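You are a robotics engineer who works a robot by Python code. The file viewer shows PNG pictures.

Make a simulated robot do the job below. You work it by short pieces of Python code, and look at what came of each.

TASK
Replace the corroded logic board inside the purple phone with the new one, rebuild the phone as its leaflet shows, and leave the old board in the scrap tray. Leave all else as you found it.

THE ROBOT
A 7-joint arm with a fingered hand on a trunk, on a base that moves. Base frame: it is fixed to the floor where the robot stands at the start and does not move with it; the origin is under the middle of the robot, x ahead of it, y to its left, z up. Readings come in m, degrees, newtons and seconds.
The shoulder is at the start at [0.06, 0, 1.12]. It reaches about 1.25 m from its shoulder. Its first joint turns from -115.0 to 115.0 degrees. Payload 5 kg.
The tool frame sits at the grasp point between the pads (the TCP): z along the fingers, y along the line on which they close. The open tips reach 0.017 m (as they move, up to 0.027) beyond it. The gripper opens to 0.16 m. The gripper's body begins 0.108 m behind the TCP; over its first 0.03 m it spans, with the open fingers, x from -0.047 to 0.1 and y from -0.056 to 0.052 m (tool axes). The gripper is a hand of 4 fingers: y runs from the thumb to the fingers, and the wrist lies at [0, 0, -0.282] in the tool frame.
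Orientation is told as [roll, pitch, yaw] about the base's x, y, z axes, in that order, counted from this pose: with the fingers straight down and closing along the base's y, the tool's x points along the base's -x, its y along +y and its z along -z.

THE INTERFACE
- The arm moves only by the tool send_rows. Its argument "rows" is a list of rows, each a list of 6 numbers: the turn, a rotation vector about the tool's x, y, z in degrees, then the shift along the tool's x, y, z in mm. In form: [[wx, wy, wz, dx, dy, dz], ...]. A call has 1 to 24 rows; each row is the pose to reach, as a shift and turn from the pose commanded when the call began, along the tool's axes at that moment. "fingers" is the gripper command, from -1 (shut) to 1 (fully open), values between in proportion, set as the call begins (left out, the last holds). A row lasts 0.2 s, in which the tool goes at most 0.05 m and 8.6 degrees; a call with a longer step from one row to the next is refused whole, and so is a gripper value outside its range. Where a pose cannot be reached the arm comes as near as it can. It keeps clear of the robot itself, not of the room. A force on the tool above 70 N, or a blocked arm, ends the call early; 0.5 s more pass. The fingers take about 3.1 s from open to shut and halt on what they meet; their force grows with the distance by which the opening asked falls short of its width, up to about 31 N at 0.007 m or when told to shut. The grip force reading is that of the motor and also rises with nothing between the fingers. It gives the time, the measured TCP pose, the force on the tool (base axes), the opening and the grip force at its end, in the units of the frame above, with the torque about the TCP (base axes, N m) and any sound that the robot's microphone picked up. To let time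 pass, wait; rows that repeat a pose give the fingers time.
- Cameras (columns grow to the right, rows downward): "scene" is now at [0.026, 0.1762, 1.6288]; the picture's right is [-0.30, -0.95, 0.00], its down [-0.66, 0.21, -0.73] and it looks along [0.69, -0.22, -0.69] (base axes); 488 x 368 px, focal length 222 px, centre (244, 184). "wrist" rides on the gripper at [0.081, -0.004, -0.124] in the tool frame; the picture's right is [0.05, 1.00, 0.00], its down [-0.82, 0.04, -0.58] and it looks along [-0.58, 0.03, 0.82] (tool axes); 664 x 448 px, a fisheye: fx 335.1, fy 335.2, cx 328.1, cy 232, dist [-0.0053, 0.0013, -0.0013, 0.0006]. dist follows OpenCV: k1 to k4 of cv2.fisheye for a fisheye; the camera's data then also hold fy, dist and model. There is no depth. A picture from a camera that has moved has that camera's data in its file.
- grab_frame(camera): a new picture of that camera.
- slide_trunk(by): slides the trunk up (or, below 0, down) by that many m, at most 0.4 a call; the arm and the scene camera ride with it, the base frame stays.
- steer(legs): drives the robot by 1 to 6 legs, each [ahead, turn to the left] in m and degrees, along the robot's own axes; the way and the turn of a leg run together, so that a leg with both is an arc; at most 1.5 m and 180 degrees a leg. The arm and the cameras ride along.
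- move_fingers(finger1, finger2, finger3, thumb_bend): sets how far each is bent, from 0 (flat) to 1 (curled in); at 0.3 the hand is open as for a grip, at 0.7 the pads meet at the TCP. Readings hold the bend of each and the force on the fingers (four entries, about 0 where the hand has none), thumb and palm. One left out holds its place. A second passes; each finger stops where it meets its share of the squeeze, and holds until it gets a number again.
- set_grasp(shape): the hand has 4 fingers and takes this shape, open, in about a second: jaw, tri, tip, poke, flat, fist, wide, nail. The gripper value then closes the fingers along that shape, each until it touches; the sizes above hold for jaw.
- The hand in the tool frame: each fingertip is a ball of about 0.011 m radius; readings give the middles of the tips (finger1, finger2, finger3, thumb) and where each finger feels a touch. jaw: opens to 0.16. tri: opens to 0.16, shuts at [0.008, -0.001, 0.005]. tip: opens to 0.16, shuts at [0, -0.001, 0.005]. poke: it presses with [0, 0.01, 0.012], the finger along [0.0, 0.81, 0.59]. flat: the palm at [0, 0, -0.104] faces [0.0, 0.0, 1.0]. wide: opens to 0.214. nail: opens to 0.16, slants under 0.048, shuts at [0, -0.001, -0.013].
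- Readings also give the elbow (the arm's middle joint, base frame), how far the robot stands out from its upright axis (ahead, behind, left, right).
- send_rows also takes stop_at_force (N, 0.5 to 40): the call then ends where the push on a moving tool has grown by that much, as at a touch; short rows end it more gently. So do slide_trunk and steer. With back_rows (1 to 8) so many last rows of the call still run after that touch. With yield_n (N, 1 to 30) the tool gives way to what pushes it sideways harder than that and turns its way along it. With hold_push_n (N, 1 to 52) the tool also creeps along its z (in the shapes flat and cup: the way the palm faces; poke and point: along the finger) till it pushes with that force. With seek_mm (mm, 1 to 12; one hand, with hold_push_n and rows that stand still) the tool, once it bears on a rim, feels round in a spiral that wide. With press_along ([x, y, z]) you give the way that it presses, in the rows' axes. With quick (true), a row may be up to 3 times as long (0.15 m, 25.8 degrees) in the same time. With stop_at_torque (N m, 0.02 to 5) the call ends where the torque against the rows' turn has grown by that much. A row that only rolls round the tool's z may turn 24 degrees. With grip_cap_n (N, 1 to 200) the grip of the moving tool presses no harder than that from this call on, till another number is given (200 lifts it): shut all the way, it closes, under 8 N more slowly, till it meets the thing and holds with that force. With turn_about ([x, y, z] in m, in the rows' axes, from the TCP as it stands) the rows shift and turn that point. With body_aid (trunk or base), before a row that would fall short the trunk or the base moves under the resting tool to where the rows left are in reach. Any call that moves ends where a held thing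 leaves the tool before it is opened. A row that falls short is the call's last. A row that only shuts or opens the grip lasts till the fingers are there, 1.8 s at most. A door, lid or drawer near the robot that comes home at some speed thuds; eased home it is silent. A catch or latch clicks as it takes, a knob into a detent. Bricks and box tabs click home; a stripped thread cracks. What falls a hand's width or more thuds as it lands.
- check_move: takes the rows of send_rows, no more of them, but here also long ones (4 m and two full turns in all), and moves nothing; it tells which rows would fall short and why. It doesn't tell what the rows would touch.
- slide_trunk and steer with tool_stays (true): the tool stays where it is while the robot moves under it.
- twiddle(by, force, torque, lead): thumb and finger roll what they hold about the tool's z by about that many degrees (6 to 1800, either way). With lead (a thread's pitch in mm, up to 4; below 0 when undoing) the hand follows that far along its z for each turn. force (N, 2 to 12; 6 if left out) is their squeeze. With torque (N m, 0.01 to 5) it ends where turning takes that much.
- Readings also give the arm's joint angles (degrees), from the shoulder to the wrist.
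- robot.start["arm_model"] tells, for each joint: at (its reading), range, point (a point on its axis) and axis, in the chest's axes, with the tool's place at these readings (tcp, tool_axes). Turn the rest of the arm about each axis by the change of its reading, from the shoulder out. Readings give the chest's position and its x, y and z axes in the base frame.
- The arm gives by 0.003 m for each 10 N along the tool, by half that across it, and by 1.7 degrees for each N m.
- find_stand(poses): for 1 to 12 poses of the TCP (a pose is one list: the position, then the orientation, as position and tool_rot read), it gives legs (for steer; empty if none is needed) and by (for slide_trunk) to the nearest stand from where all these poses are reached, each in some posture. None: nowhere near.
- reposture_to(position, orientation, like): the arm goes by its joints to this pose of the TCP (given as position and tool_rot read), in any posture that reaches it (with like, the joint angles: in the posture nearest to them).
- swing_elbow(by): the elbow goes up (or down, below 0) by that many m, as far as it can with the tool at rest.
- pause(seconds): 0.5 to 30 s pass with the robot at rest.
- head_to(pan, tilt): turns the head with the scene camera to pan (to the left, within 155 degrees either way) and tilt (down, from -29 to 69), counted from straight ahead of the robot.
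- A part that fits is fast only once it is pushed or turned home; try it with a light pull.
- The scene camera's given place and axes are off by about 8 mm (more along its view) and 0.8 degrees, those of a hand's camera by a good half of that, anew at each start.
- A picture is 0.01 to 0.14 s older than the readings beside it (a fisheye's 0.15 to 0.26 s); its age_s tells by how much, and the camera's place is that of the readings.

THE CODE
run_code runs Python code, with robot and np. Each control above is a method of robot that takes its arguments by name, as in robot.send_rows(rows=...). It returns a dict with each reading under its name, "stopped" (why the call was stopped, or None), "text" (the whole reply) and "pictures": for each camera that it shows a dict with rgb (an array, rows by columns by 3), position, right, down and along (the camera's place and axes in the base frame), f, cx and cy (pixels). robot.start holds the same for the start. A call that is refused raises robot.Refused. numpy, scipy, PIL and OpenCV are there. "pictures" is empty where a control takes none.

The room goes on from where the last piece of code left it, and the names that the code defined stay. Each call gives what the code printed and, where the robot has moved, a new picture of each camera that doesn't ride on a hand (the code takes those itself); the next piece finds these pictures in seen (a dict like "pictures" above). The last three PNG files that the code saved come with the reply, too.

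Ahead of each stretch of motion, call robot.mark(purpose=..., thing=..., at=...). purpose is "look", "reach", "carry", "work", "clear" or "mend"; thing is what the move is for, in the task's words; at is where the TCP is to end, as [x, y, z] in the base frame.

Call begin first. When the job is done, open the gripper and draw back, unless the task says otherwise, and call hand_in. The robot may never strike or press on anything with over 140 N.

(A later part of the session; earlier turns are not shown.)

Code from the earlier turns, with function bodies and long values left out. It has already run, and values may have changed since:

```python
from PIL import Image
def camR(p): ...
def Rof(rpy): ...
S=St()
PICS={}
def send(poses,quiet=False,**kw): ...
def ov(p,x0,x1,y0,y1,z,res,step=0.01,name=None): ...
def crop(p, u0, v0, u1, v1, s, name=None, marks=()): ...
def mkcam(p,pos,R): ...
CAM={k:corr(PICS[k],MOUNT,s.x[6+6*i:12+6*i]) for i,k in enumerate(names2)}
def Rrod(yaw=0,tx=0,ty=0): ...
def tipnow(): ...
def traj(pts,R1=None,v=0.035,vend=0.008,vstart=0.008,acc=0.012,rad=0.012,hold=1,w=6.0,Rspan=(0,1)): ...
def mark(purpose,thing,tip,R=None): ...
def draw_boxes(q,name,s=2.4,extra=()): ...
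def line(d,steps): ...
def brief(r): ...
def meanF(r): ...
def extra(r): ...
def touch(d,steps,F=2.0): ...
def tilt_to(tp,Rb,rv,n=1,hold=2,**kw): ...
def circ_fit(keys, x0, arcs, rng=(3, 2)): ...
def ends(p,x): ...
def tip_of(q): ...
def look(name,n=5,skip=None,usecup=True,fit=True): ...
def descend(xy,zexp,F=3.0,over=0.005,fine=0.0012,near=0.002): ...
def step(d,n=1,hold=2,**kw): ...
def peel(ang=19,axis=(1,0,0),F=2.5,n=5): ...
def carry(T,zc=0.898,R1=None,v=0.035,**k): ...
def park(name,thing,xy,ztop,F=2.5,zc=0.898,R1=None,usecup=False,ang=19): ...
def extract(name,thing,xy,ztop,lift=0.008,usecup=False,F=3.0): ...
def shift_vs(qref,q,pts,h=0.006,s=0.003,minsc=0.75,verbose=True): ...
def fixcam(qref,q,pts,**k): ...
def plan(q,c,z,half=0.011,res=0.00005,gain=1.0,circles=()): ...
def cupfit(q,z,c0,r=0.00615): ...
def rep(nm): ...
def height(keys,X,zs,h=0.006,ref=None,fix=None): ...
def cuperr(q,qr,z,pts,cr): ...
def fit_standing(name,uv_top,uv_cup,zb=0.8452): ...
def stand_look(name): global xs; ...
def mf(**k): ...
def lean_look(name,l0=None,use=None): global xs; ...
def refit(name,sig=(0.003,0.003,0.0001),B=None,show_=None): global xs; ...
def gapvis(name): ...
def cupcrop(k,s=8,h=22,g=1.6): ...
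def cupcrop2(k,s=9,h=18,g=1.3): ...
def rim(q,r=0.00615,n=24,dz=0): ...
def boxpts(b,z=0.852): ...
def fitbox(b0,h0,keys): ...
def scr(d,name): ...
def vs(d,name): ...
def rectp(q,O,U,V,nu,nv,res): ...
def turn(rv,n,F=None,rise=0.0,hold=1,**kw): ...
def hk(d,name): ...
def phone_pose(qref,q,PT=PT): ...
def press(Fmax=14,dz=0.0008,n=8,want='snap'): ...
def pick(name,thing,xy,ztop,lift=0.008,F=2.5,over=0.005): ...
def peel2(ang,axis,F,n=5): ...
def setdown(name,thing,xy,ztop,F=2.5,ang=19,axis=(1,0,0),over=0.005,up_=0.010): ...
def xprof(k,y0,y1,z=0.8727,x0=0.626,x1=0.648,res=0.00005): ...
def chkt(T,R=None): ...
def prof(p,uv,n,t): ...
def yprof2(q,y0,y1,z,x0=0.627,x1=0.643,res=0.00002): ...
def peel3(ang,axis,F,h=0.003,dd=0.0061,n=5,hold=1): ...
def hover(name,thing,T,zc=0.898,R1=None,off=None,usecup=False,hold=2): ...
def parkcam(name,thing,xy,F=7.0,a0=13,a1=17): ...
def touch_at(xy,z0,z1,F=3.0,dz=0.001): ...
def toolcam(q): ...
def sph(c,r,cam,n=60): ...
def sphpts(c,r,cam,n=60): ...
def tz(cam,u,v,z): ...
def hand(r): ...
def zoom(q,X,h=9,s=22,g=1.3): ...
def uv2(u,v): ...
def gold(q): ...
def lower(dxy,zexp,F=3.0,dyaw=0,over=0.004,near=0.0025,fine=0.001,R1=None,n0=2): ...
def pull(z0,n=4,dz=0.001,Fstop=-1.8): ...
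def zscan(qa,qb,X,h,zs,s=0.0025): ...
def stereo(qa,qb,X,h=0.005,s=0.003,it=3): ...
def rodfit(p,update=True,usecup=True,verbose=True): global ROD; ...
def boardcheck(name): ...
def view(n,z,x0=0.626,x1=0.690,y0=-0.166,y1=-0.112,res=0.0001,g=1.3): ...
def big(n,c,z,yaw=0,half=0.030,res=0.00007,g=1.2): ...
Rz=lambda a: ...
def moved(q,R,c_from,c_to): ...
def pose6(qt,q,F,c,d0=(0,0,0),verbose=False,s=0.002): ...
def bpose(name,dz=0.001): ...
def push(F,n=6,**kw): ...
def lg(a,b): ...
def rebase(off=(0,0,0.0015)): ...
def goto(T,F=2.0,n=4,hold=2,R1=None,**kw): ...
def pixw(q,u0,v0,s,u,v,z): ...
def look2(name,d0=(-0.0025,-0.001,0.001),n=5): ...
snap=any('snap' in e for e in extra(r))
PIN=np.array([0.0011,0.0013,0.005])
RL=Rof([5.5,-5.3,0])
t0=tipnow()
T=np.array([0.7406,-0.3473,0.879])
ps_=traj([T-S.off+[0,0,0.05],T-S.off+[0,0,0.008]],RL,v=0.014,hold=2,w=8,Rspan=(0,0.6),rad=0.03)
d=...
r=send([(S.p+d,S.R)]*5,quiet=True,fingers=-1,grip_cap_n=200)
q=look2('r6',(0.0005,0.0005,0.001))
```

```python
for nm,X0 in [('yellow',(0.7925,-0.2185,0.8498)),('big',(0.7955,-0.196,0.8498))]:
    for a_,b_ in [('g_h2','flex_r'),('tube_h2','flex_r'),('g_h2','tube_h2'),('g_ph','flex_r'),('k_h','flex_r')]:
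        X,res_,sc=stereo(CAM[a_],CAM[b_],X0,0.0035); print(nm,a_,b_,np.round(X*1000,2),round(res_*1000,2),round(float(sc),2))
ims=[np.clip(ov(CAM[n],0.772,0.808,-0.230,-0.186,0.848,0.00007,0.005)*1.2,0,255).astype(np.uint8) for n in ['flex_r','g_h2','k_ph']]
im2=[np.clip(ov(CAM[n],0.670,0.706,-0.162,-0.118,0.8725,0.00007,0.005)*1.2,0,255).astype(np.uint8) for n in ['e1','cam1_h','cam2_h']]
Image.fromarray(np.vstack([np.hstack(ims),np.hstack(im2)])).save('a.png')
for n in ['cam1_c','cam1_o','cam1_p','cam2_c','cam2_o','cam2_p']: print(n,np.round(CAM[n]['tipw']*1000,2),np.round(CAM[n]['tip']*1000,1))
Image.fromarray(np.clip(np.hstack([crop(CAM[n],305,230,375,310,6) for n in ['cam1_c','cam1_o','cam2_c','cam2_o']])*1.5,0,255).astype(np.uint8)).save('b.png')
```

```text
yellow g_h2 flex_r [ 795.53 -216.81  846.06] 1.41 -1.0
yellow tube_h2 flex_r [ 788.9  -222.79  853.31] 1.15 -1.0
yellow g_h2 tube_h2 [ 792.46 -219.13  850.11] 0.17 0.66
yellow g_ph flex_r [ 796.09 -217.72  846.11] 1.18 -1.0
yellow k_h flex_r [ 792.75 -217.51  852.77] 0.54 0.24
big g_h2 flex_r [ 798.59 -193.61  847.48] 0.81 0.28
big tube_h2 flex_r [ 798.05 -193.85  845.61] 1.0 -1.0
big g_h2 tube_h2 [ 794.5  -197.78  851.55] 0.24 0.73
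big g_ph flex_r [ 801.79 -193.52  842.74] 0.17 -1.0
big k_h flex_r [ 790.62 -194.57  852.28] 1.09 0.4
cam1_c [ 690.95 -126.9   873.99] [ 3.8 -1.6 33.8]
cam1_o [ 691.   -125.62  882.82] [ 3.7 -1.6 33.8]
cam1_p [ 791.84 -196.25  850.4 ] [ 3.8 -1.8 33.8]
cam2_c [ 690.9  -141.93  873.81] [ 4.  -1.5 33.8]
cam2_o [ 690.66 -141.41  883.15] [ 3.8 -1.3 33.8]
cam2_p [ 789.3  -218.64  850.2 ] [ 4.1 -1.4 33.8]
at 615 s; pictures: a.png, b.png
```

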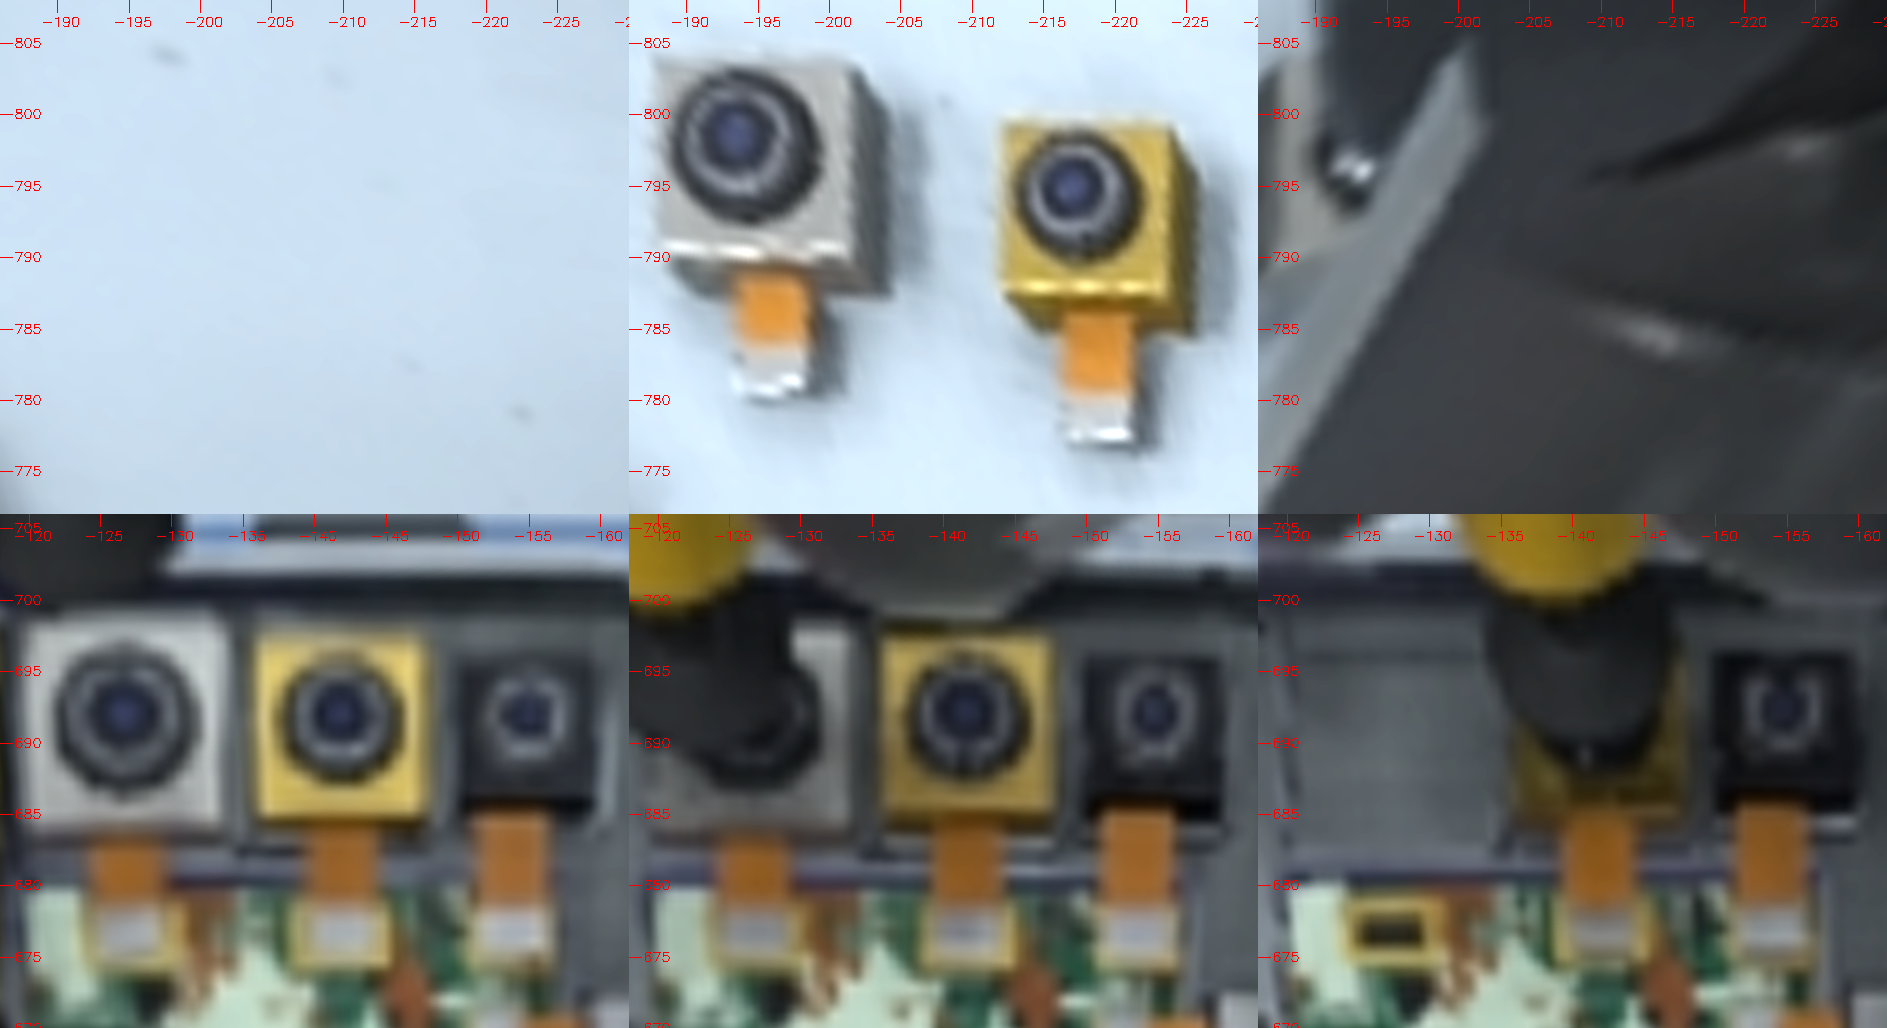

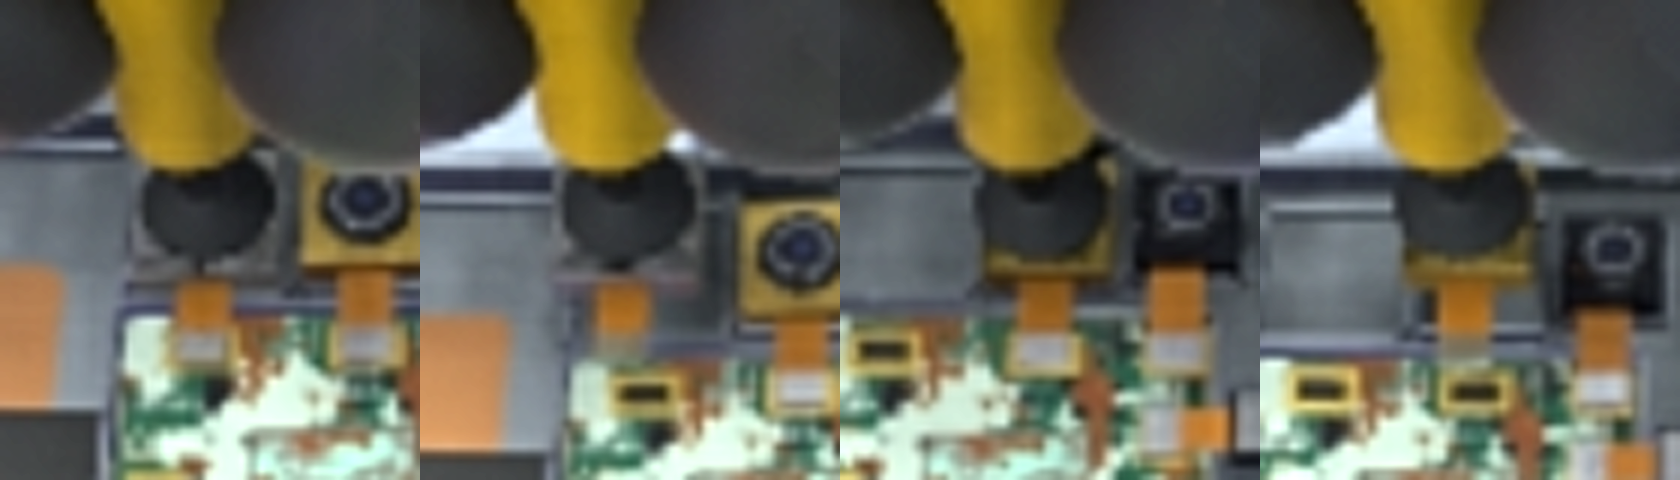

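```python
ROD=CAM['ob_3']['rod'].copy() if 'rod' in CAM['ob_3'] else PICS['ob_3']['rod'].copy()
S.tip=np.array([0.0044,-0.0012,0.0398]); S.ax=np.array([0.0944,-0.1038,0.9901]); S.ax/=np.linalg.norm(S.ax)
R1=Rrod(-1); S.off=np.array([-0.0003,-0.0005,0.0016]); T=np.array([0.7925,-0.2191,0.856])
mark('reach','yellow rear camera',T,R1)
t0=tipnow(); Tc=T-S.off
ps_=line([0,0,0.030],[1,1.6,2,2.4]); r=send(ps_,quiet=True,stop_at_force=12) if False else None
ps_=traj([[t0[0],t0[1],0.886],[Tc[0],Tc[1],0.880],Tc],R1,v=0.03,rad=0.010,hold=2,Rspan=(0.25,0.8),vstart=0.006,acc=0.005)
r=send(ps_,quiet=True); print(r['force'],extra(r))
q=look('y_h',usecup=True)
Image.fromarray(np.clip(np.hstack([crop(q,290,220,390,320,7),plan(q,(0.7895,-0.2191),0.850,half=0.0175,res=0.00005,circles=[((0.7925,-0.2191),0.0045),(q['tipw'][:2],0.006)])])*1.4,0,255).astype(np.uint8)).save('a.png')
print(stereo(CAM['g_h2'],q,(0.7955,-0.1965,0.850),0.0035))
```

```text
[0.1, -0.6, 0.3] []
rod tip [ 4.54 -1.76 40.06] pitch 5.62 roll -6.33 med 0.14 pinch x 1.10
loc n 181 med 0.177 d [-0.41 -0.08  1.23] [ 0.02 -0.03  0.22]
y_h tip [ 791.51 -218.4   854.77] lean [-0.13 -0.12] off [-1.16  0.73  0.7 ] ['touch: [-, [0.0001, 0.0075, 0.005], -, [-0.0002, -0.0062, 0.004]]']
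(array([ 0.7963, -0.1958,  0.8497]), 0.00014088221708503858, np.float32(0.7691307))
at 618 s; pictures: scene, a.png
```

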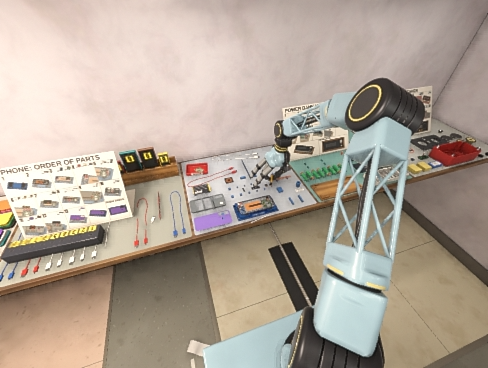

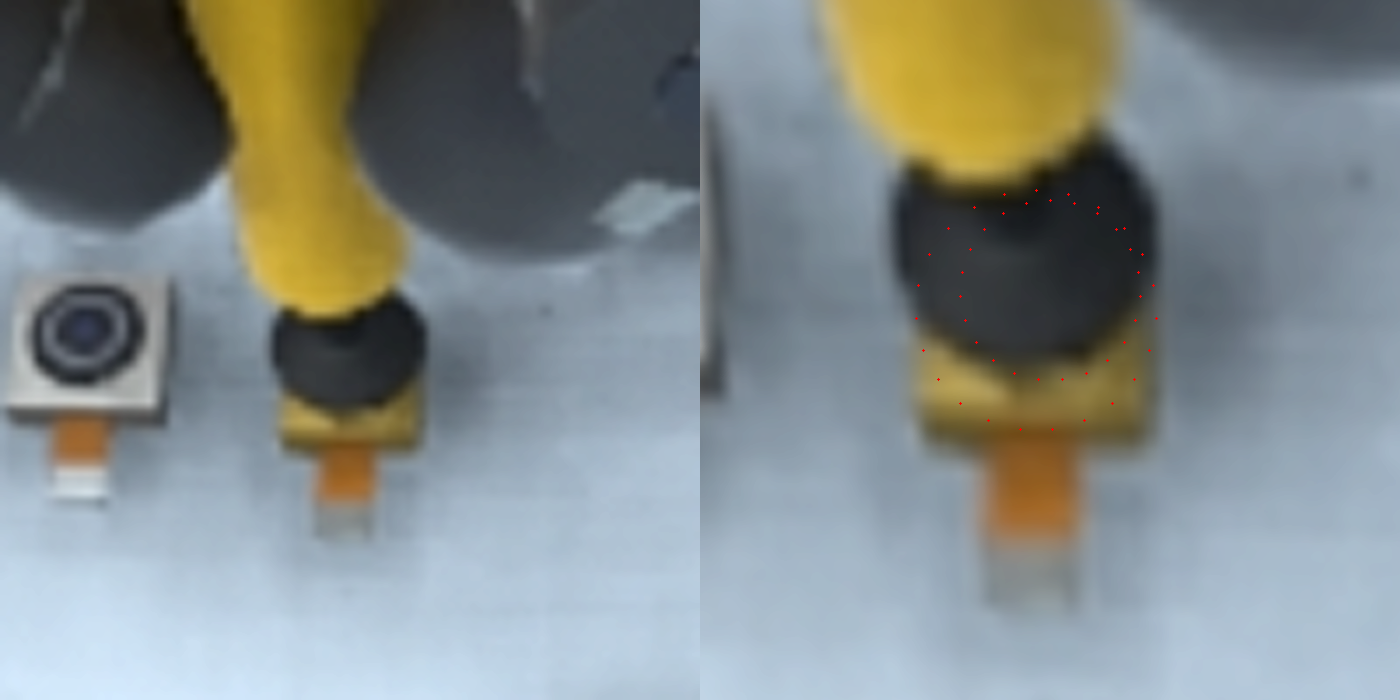

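```python
r=pick('y','yellow rear camera',(0.7930,-0.2183),0.8498,lift=0.008,F=3.0)
```

```text
descend: stopped in row 7:  of 7 tip [ 794.2 -219.   847.2] F [0.2, -0.1, 1.0] 31.3 []
rod tip [ 4.48 -1.65 39.93] pitch 5.54 roll -6.39 med 0.11 pinch x 1.10
loc n 175 med 0.173 d [-0.05 -1.19  0.23] [-0.07 -0.07  0.19]
y_c tip [ 794.2  -218.89  848.14] lean [-0.02 -0.21] off [-0.01  0.05  0.77] ['touch: [-, [0.0005, 0.0069, 0.0054], -, [0.0, -0.0058, 0.0045]]']
lift F [0.2 0.3 0. ] []
rod tip [ 4.55 -1.63 39.95] pitch 5.66 roll -6.34 med 0.13 pinch x 1.10
loc n 185 med 0.172 d [0.04 0.35 0.35] [-0.12 -0.13  0.16]
y_o tip [ 793.81 -219.95  855.11] lean [ 0.03 -0.19] off [-0.33 -1.03 -0.24] ['touch: [-, [-0.0005, 0.0062, 0.0049], -, [-0.0008, -0.0065, 0.0047]]']
at 622 s; pictures: scene, a.png
```

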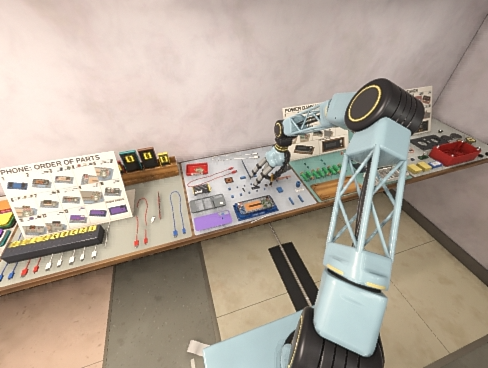

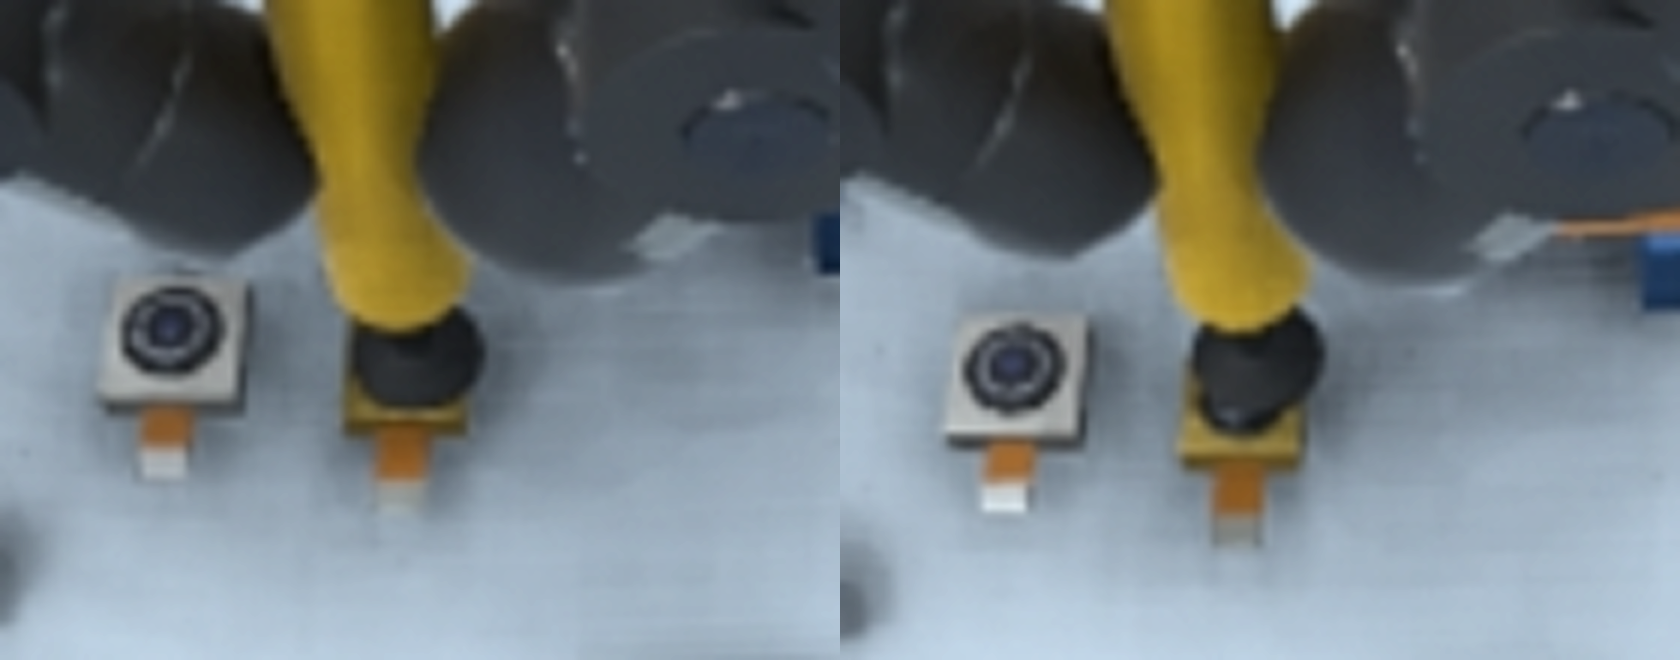

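```python
mark('mend','yellow rear camera',[0.7937,-0.2175,0.849])
YF=[(0.7963,-0.1958,0.8485,0.006),(0.782,-0.2183,0.846,0.004)]
YT=CAM['y_c']['tipw']+[-0.0005,0.0014,0]
def relto(ref,name,F,usecup=False):
    q=look(name,usecup=usecup); d=shift_vs(CAM[ref],q,F,verbose=False,minsc=0.6); t=q['tipw']-d; print('   in frame of',ref,np.round(t*1000,2)); S.off=t-tipnow(); return t
d=shift_vs(CAM['y_c'],CAM['y_o'],YF); S.off=CAM['y_o']['tipw']-d-tipnow()
r=goto(YT+[0,0,0.0025],F=0,n=3,hold=2)
t=relto('y_c','y_h2',YF); print(np.round((YT-t)*1000,2))
crop(CAM['y_h2'],305,230,375,310,8,'a.png')
```

```text
[ 796.3 -195.8  848.5] [-0.37 -0.04] 0.97
    [ 782.  -218.3  846. ] [-0.94  0.05] 0.88
pos [0.7946, -0.2197, 0.8899] F [0.1, 0.3, -0.4] w 0.0092 grip 31.4 ff [0.1, 28.2, 0.0, 0.0, 28.1, 0.0] tips [-0.0001, 0.0142, 0.005] [0.0002, -0.0156, 0.0033] ['touch: [-, [0.0003, 0.007, 0.005], -, [0.0003, -0.0058, 0.0044]]'] None
rod tip [ 4.59 -1.6  39.96] pitch 5.72 roll -6.33 med 0.10 pinch x 1.10
loc n 181 med 0.17 d [-0.35 -1.14  0.28] [-0.12 -0.07  0.16]
y_h2 tip [ 793.39 -217.37  850.95] lean [-0.14 -0.17] off [ 0.05 -0.94  0.09] ['touch: [-, [0.0003, 0.007, 0.005], -, [0.0003, -0.0058, 0.0044]]']
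   in frame of y_c [ 793.46 -217.28  850.95]
[ 0.24 -0.22 -2.81]
at 623 s; pictures: scene, a.png
```

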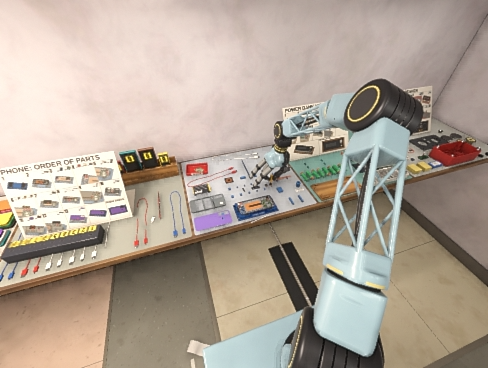

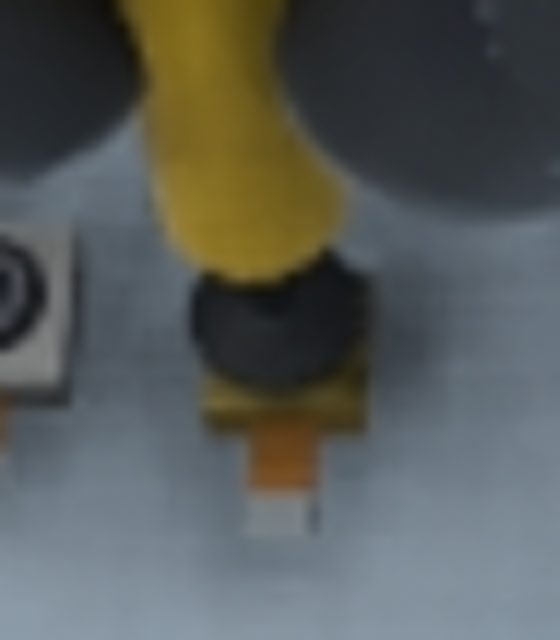

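```python
mark('work','yellow rear camera',[0.7935,-0.2175,0.856])
r=lower((0.0,0.0),0.8481,F=3.5,near=0.001,n0=1,over=0.005)
t=relto('y_c','y_c2',YF)
ps_=line([0,0,0.008],[1,1,1.5,2]); r=send(ps_+[ps_[-1]],quiet=True)
q=look('y_o2',usecup=False)
Image.fromarray(np.clip(np.hstack([crop(CAM[n],305,230,375,310,7) for n in ['y_c2','y_o2','cam2_c']])*1.5,0,255).astype(np.uint8)).save('a.png')
```

```text
lower: stopped in row 4:  of 7 tip [ 793.3 -216.4  847.5] F [0.0, 0.2, 0.8] 31.0 []
rod tip [ 4.54 -1.67 39.92] pitch 5.64 roll -6.43 med 0.11 pinch x 1.10
loc n 178 med 0.147 d [0.91 0.4  0.95] [-0.05 -0.07  0.1 ]
y_c2 tip [ 793.45 -217.46  848.15] lean [-0.07 -0.25] off [ 0.06 -0.95  0.58] ['touch: [-, [-0.0006, 0.007, 0.0048], -, [-0.0004, -0.0062, 0.004]]']
   in frame of y_c [ 793.82 -217.43  848.15]
rod tip [ 4.54 -1.63 39.98] pitch 5.63 roll -6.33 med 0.09 pinch x 1.10
loc n 184 med 0.133 d [-0.58 -0.39 -2.25] [-0.14 -0.06  0.22]
y_o2 tip [ 793.32 -217.    854.27] lean [-0.01 -0.21] off [-0.07 -0.55 -1.25] ['touch: [-, [-0.0005, 0.0075, 0.0051], -, [0.0002, -0.0055, 0.004]]']
at 625 s; pictures: scene, a.png
```

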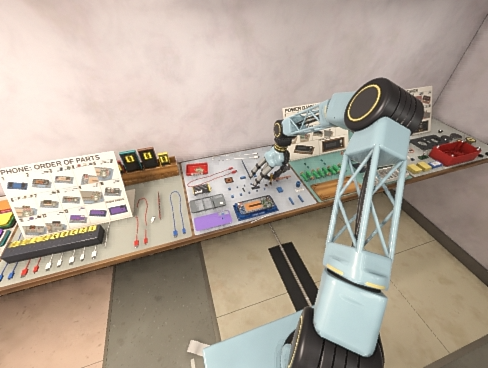

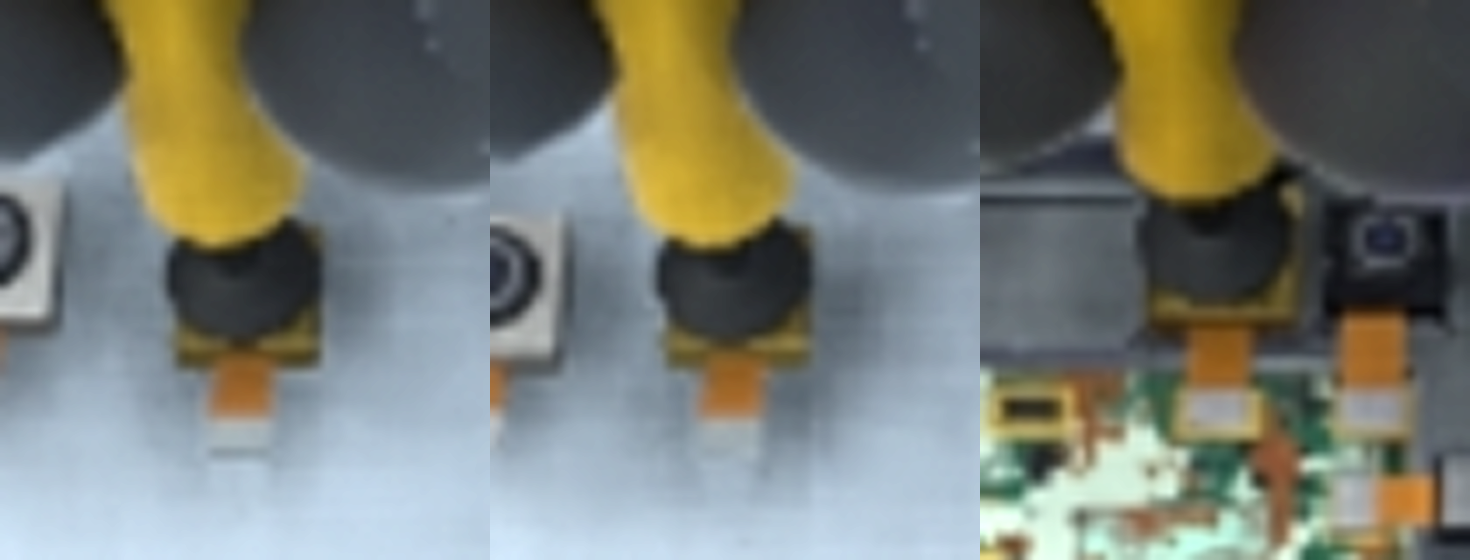

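```python
PF=[(0.6912,-0.1547,0.873,0.004),(0.6697,-0.162,0.872,0.004),(0.652,-0.162,0.872,0.005),(0.634,-0.166,0.8735,0.005),(0.648,-0.108,0.868,0.007)]
def cmp(ref,name,c,z,zseat,half=0.012,res=0.00004,F=PF,g=1.5,fresh=True):
    """the held part as if lowered straight to its seat, beside the seated view"""
    q=look(name,usecup=False) if fresh else CAM[name]; d=shift_vs(CAM[ref],q,F,verbose=False,minsc=0.7); t=q['tipw']-d; print('   in frame of',ref,np.round(t*1000,2),'d',np.round(d*1000,2))
    qf=mkcam(q,q['position']-d-[0,0,q['tipw'][2]-zseat],camR(q))
    hx,hy=(half,half) if np.isscalar(half) else half
    ims=[ov(k,c[0]-hx,c[0]+hx,c[1]-hy,c[1]+hy,z,res,0.005) for k in (CAM[ref],qf)]
    Image.fromarray(np.clip(np.hstack(ims)*g,0,255).astype(np.uint8)).save('a.png'); return qf,t
R1=Rrod(0); S.off=np.array([-0.0003,-0.002,0.0015]); T=np.array([0.6912,-0.1416,0.8805])
mark('carry','yellow rear camera',[T[0],T[1],0.874],R1)
r=carry(T,0.892,R1,hold=2)
qf,t=cmp('cam2_c','y_ph',(0.685,-0.1416),0.872,0.8735,half=0.014)
crop(CAM['y_ph'],295,230,385,320,8,'b.png')
```

```text
rod tip [ 4.73 -1.55 39.77] pitch 5.98 roll -6.28 med 0.09 pinch x 1.10
loc n 194 med 0.16 d [-0.59 -1.14 -0.3 ] [ 0.23 -0.2   0.41]
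y_ph tip [ 690.56 -141.68  880.42] lean [-0.09  0.36] off [-0.73 -2.14  1.23] ['touch: [-, [0.0004, 0.0075, 0.0044], -, [0.0001, -0.0059, 0.0034]]']
   in frame of cam2_c [ 690.64 -141.85  880.42] d [-0.07  0.16  0.  ]
at 627 s; pictures: scene, a.png, b.png
```

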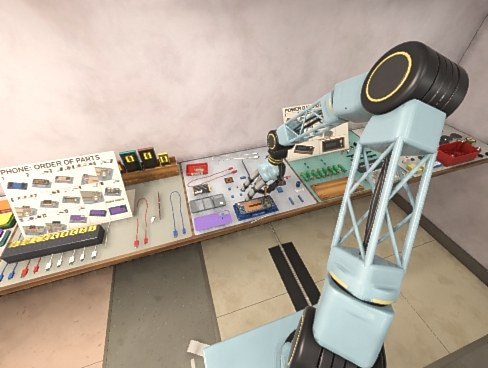

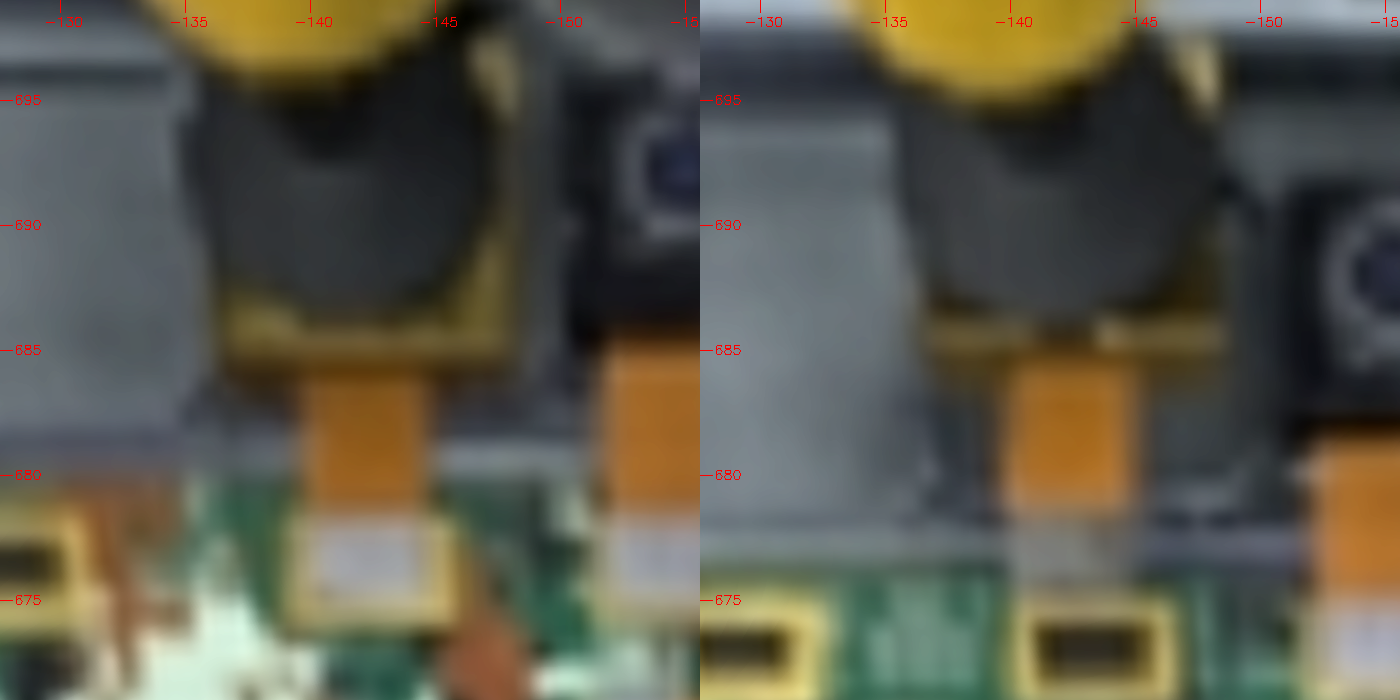

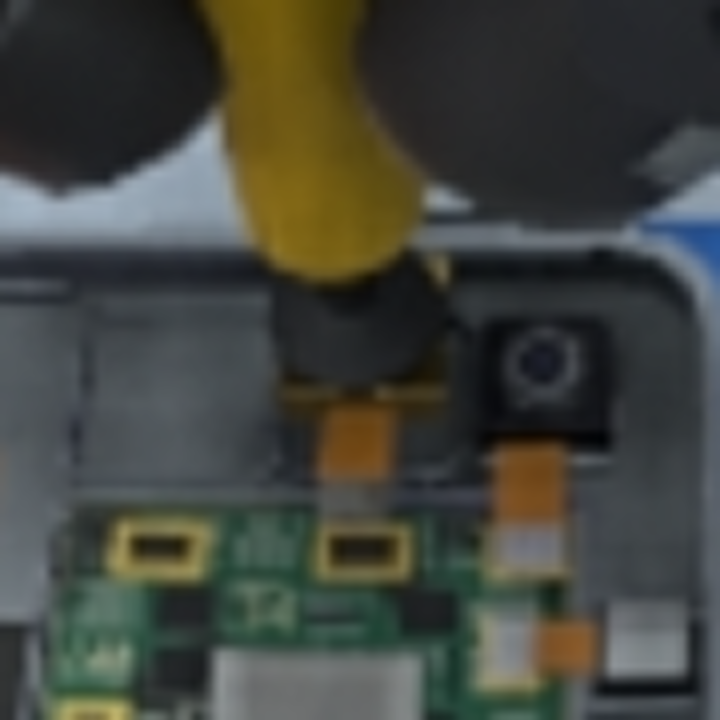

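```python
r=lower((0.0,0.0002),0.8735,F=2.5,near=0.003)
qf,t=cmp('cam2_c','y_p',(0.685,-0.1416),0.872,0.8735,half=0.014)
```

```text
lower: stopped in row 8:  of 9 tip [ 691.3 -139.3  871.5] F [-0.3, -0.1, 0.6] 30.8 []
rod tip [ 5.39 -1.9  39.68] pitch 7.08 roll -6.72 med 0.18 pinch x 1.10
loc n 194 med 0.161 d [ 0.15 -2.8   0.55] [ 0.14 -0.24  0.4 ]
y_p tip [ 691.03 -141.4   873.55] lean [-1.29 -0.1 ] off [ 0.4  -1.7   2.04] ['touch: [-, [-0.0003, 0.0065, 0.0051], -, [0.0, -0.0064, 0.0039]]']
   in frame of cam2_c [ 690.67 -141.73  873.55] d [0.36 0.33 0.  ]
at 629 s; pictures: scene, a.png
```

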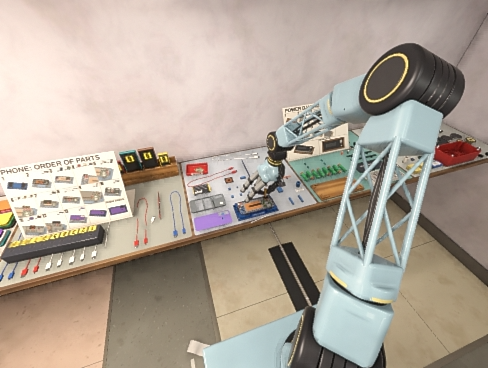

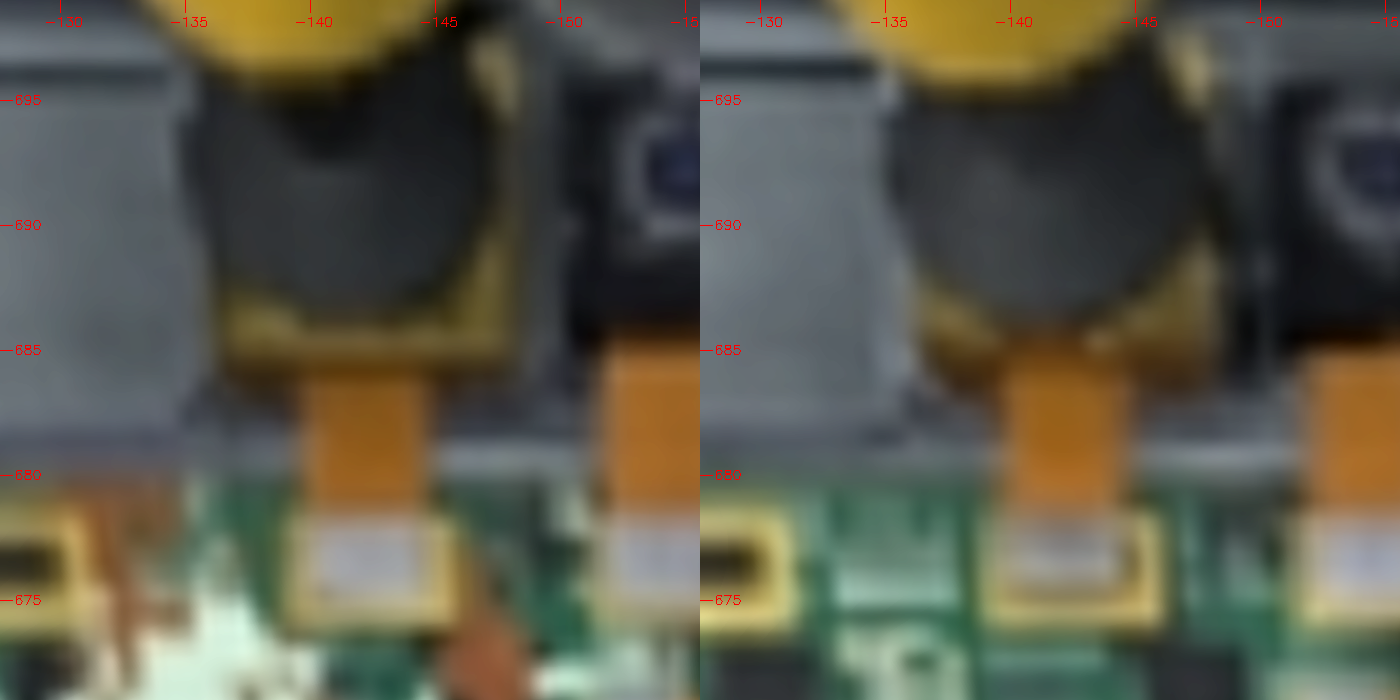

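```python
mark('work','yellow rear camera',[0.689,-0.1416,0.875])
r=peel3(20,(0,-1,0),6.0,h=0.0,dd=0.0045,n=5,hold=1)
q=look('y_q',usecup=False)
Image.fromarray(np.clip(crop(q,295,230,385,320,8)*1.5,0,255).astype(np.uint8)).save('a.png')
```

```text
peel: tip [ 691.1 -139.5  871.2] F [-2.8, -0.2, 8.5] Tq [0.02, 0.0, -0.01] grip 30.8 ['heard: snap']
rod tip [ 4.58 -1.95 39.27] pitch 5.82 roll -7.01 med 0.10 pinch x 1.10
loc n 178 med 0.132 d [ 0.04 -1.81  1.16] [ 0.02 -0.05  0.19]
y_q tip [ 690.79 -140.76  875.1 ] lean [19.38 -0.63] off [-0.86 -1.13  3.21] ['touch: [-, [0.0008, 0.0079, 0.0034], -, [-0.0002, -0.006, 0.0042]]']
at 631 s; pictures: scene, a.png
```

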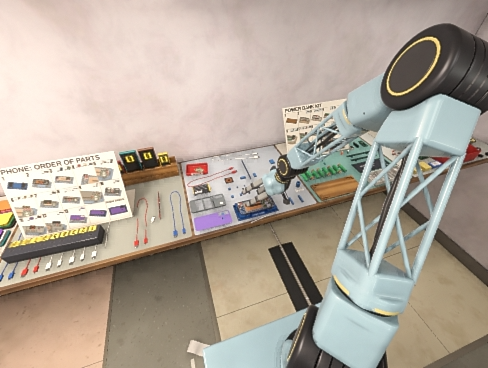

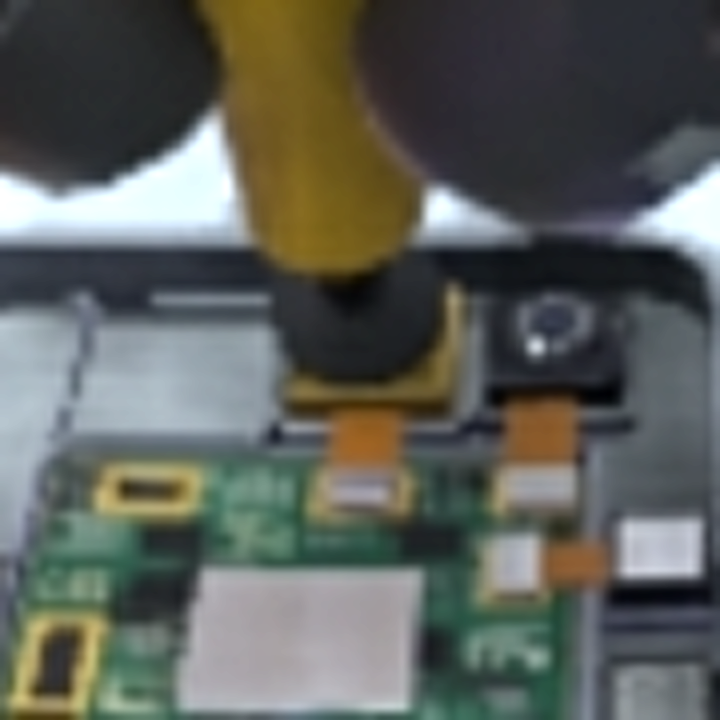

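```python
def unload(): 
    """after a held push the aim lies deeper than the reading"""
    S.p=S.p-[0,0,0.00033*max(S.last['force'][2],0)]
unload()
R1=Rrod(-1); S.off=np.array([-0.0006,0.0,0.0006]); T=np.array([0.7965,-0.1952,0.8535])
mark('reach','big rear camera',T,R1)
r=carry(T,0.888,R1,hold=2); print(extra(r))
t=relto('y_c','bc_h',[(0.7865,-0.196,0.846,0.005),(0.7975,-0.145,0.8463,0.008),(0.772,-0.173,0.8522,0.005)])
q=CAM['bc_h']
Image.fromarray(np.clip(np.hstack([crop(q,300,230,380,317,8)[:690],plan(CAM['y_c'],(0.7935,-0.196),0.8483,half=0.01725,res=0.00005,circles=[((0.7965,-0.1952),0.005)])])*1.4,0,255).astype(np.uint8)).save('a.png')
```

```text
[]
rod tip [ 4.75 -1.68 39.74] pitch 6.03 roll -6.48 med 0.18 pinch x 1.10
loc n 165 med 0.161 d [ 0.55 -1.44  0.71] [-0.08 -0.02  0.17]
bc_h tip [ 795.94 -196.22  855.06] lean [-0.08  0.65] off [-1.04 -1.35  2.62] ['touch: [-, [-0.0003, 0.0081, 0.0051], -, [-0.0002, -0.0057, 0.0041]]']
   in frame of y_c [ 796.04 -196.41  855.06]
at 633 s; pictures: scene, a.png
```

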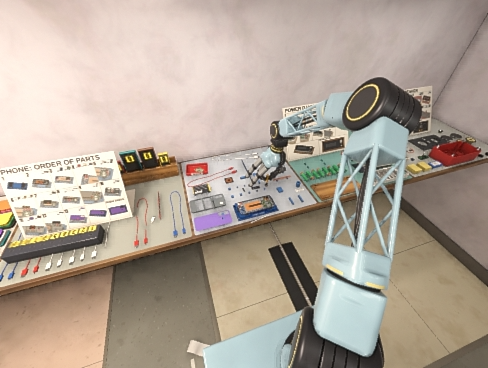

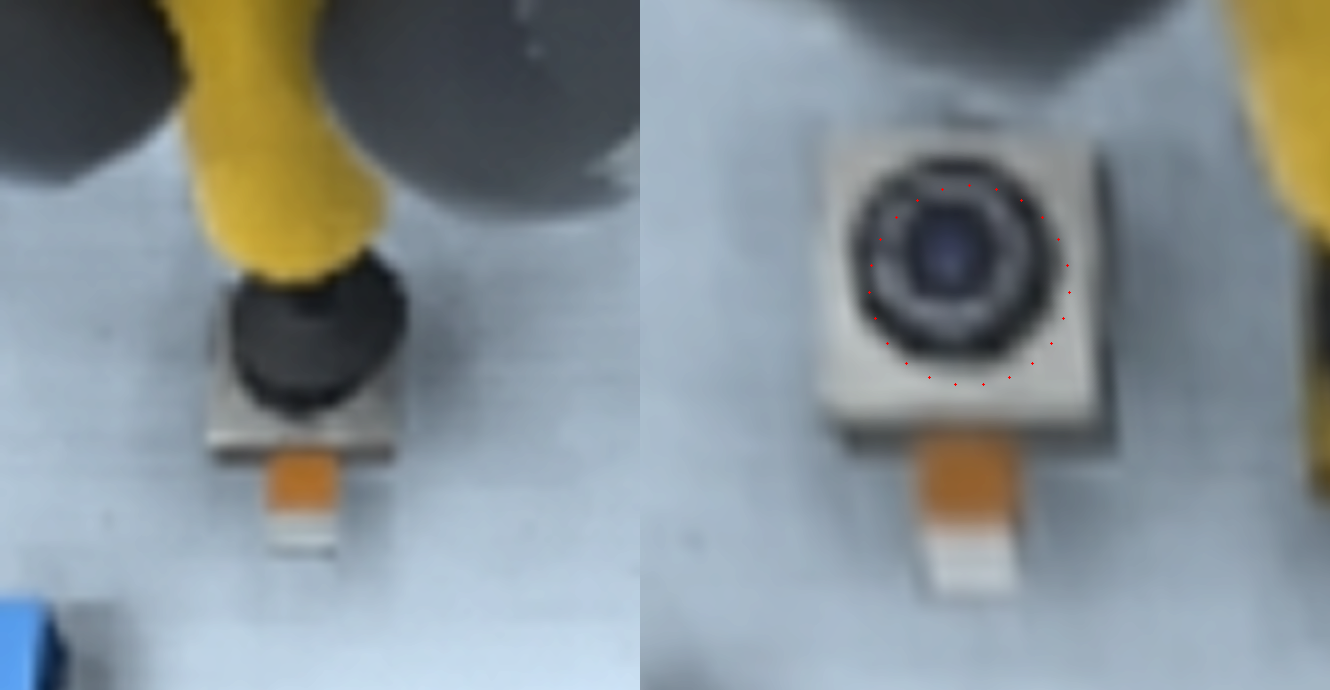

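```python
BT=np.array([0.7979,-0.1944,0.8483]); BFm=[(0.7865,-0.196,0.846,0.005),(0.7975,-0.145,0.8463,0.008),(0.772,-0.173,0.8522,0.005)]
def cupon(name,thing,T,ref,F,tol=0.0005,lift=0.008,Fp=3.5,two=True):
    mark('work',thing,T+[0,0,lift]); d=np.zeros(3)
    if two:
        r=goto(T+[0,0,0.0025],F=0,n=2,hold=2); t=relto(ref,name+'_h2',F); d=T-t; print('   left',np.round(d*1000,2))
        d=np.where(np.abs(d)>tol*0.6,d,0)
    else: d=T-(tipnow()+S.off)
    r=lower(d[:2],T[2],F=Fp,near=0.001,n0=1 if two else 2,over=0.005)
    t=relto(ref,name+'_c',F)
    ps_=line([0,0,lift],[1,1,1.5,2]); r=send(ps_+[ps_[-1]],quiet=True); print(r['force'],extra(r))
    q=look(name+'_o',usecup=False); return t
t=cupon('bc','big rear camera',BT,'y_c',BFm)
Image.fromarray(np.clip(np.hstack([crop(CAM[n],305,230,375,310,7) for n in ['bc_c','bc_o','cam1_c']])*1.5,0,255).astype(np.uint8)).save('a.png')
```

```text
pos [0.7985, -0.1962, 0.8884] F [0.1, -0.5, -0.4] w 0.0096 grip 30.6 ff [0.0, 29.1, 0.1, 0.0, 29.0, 0.0] tips [-0.0001, 0.0142, 0.005] [0.0002, -0.0156, 0.0033] ['touch: [-, [0.0, 0.0065, 0.0045], -, [-0.0002, -0.006, 0.0044]]'] None
rod tip [ 4.73 -1.77 39.74] pitch 5.99 roll -6.61 med 0.13 pinch x 1.10
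loc n 162 med 0.173 d [-0.71 -0.4  -0.03] [-0.12 -0.12  0.11]
bc_h2 tip [ 797.31 -193.53  850.75] lean [0.1  0.47] off [-1.55 -0.57  2.58] ['touch: [-, [0.0, 0.0065, 0.0045], -, [-0.0002, -0.006, 0.0044]]']
   in frame of y_c [ 797.42 -193.57  850.75]
   left [ 0.48 -0.83 -2.45]
lower: stopped in row 4:  of 7 tip [ 799.3 -193.8  847.1] F [-0.1, 0.3, 0.8] 31.6 []
rod tip [ 4.95 -1.66 39.74] pitch 6.35 roll -6.48 med 0.10 pinch x 1.10
loc n 164 med 0.17 d [ 1.28  1.04 -0.38] [-0.1  -0.11  0.22]
bc_c tip [ 799.09 -194.    848.4 ] lean [-0.32  0.62] off [-0.04 -0.32  1.34] ['touch: [-, [0.0004, 0.0064, 0.0052], -, [0.0001, -0.0057, 0.0046]]']
   in frame of y_c [ 798.9 -194.   848.4]
[-1.0, 0.1, -0.2] []
rod tip [ 4.83 -1.73 39.72] pitch 6.16 roll -6.60 med 0.10 pinch x 1.10
loc n 168 med 0.166 d [-0.14 -0.08  0.4 ] [-0.15 -0.25  0.05]
bc_o tip [ 799.5  -193.25  854.81] lean [-0.07  0.43] off [ 0.25  0.5  -0.27] ['touch: [-, [0.0003, 0.007, 0.0053], -, [0.0001, -0.0053, 0.0037]]']
at 636 s; pictures: scene, a.png
```

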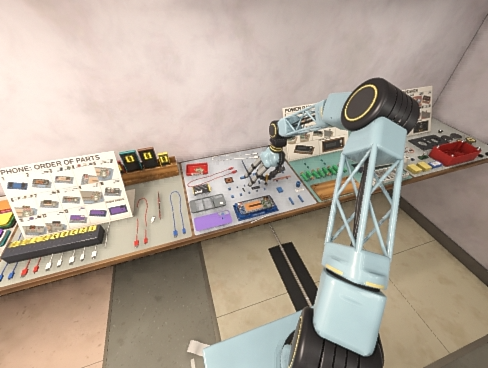

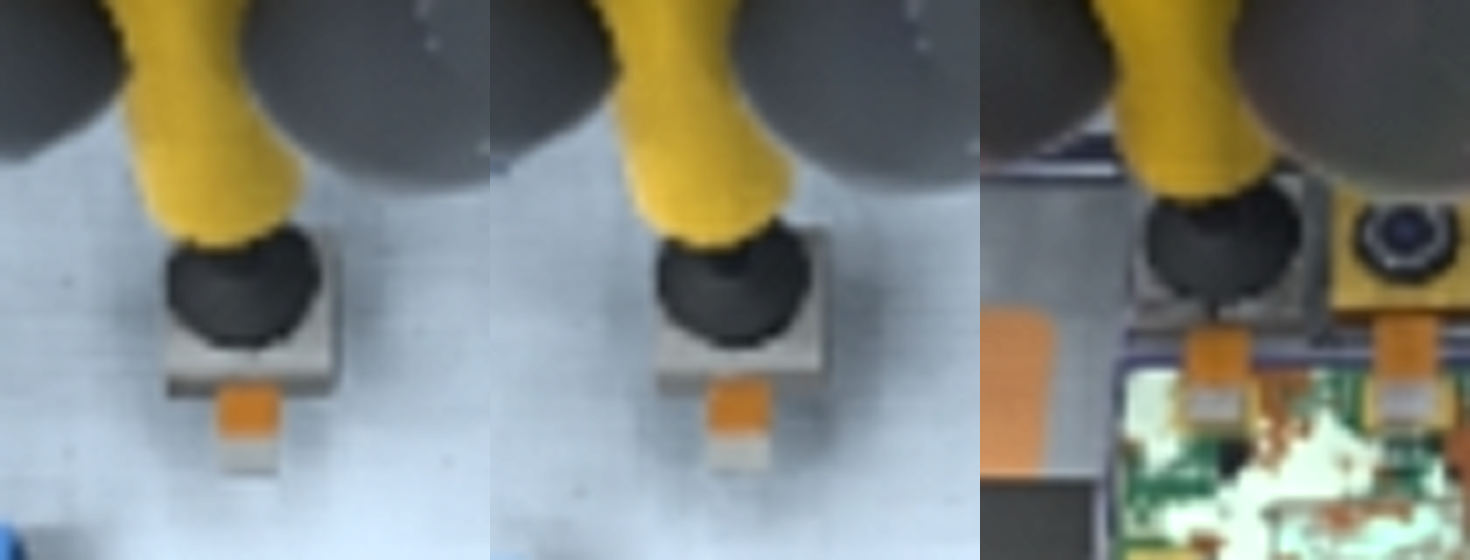

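```python
PF=[(0.6912,-0.1547,0.873,0.004),(0.6697,-0.162,0.872,0.004),(0.652,-0.162,0.872,0.005),(0.634,-0.166,0.8735,0.005),(0.648,-0.108,0.868,0.007),(0.691,-0.1416,0.873,0.005)]
R1=Rrod(0); S.off=np.array([-0.0003,-0.002,0.0012]); T=np.array([0.6916,-0.1261,0.881])
mark('carry','big rear camera',[T[0],T[1],0.874],R1)
r=carry(T,0.892,R1,hold=2)
qf,t=cmp('cam1_c','bc_ph',(0.685,-0.1268),0.872,0.8738,half=0.014)
```

```text
rod tip [ 4.63 -1.54 39.97] pitch 5.78 roll -5.85 med 0.17 pinch x 1.10
loc n 199 med 0.151 d [-0.6  -2.21  0.95] [ 0.   -0.16  0.19]
bc_ph tip [ 691.17 -125.83  880.16] lean [0.59 1.  ] off [-0.96 -1.95  0.57] ['touch: [-, [-0.0007, 0.0069, 0.0055], -, [0.0006, -0.006, 0.0039]]']
   in frame of cam1_c [ 691.41 -125.69  880.16] d [-0.24 -0.14  0.  ]
at 639 s; pictures: scene, a.png
```

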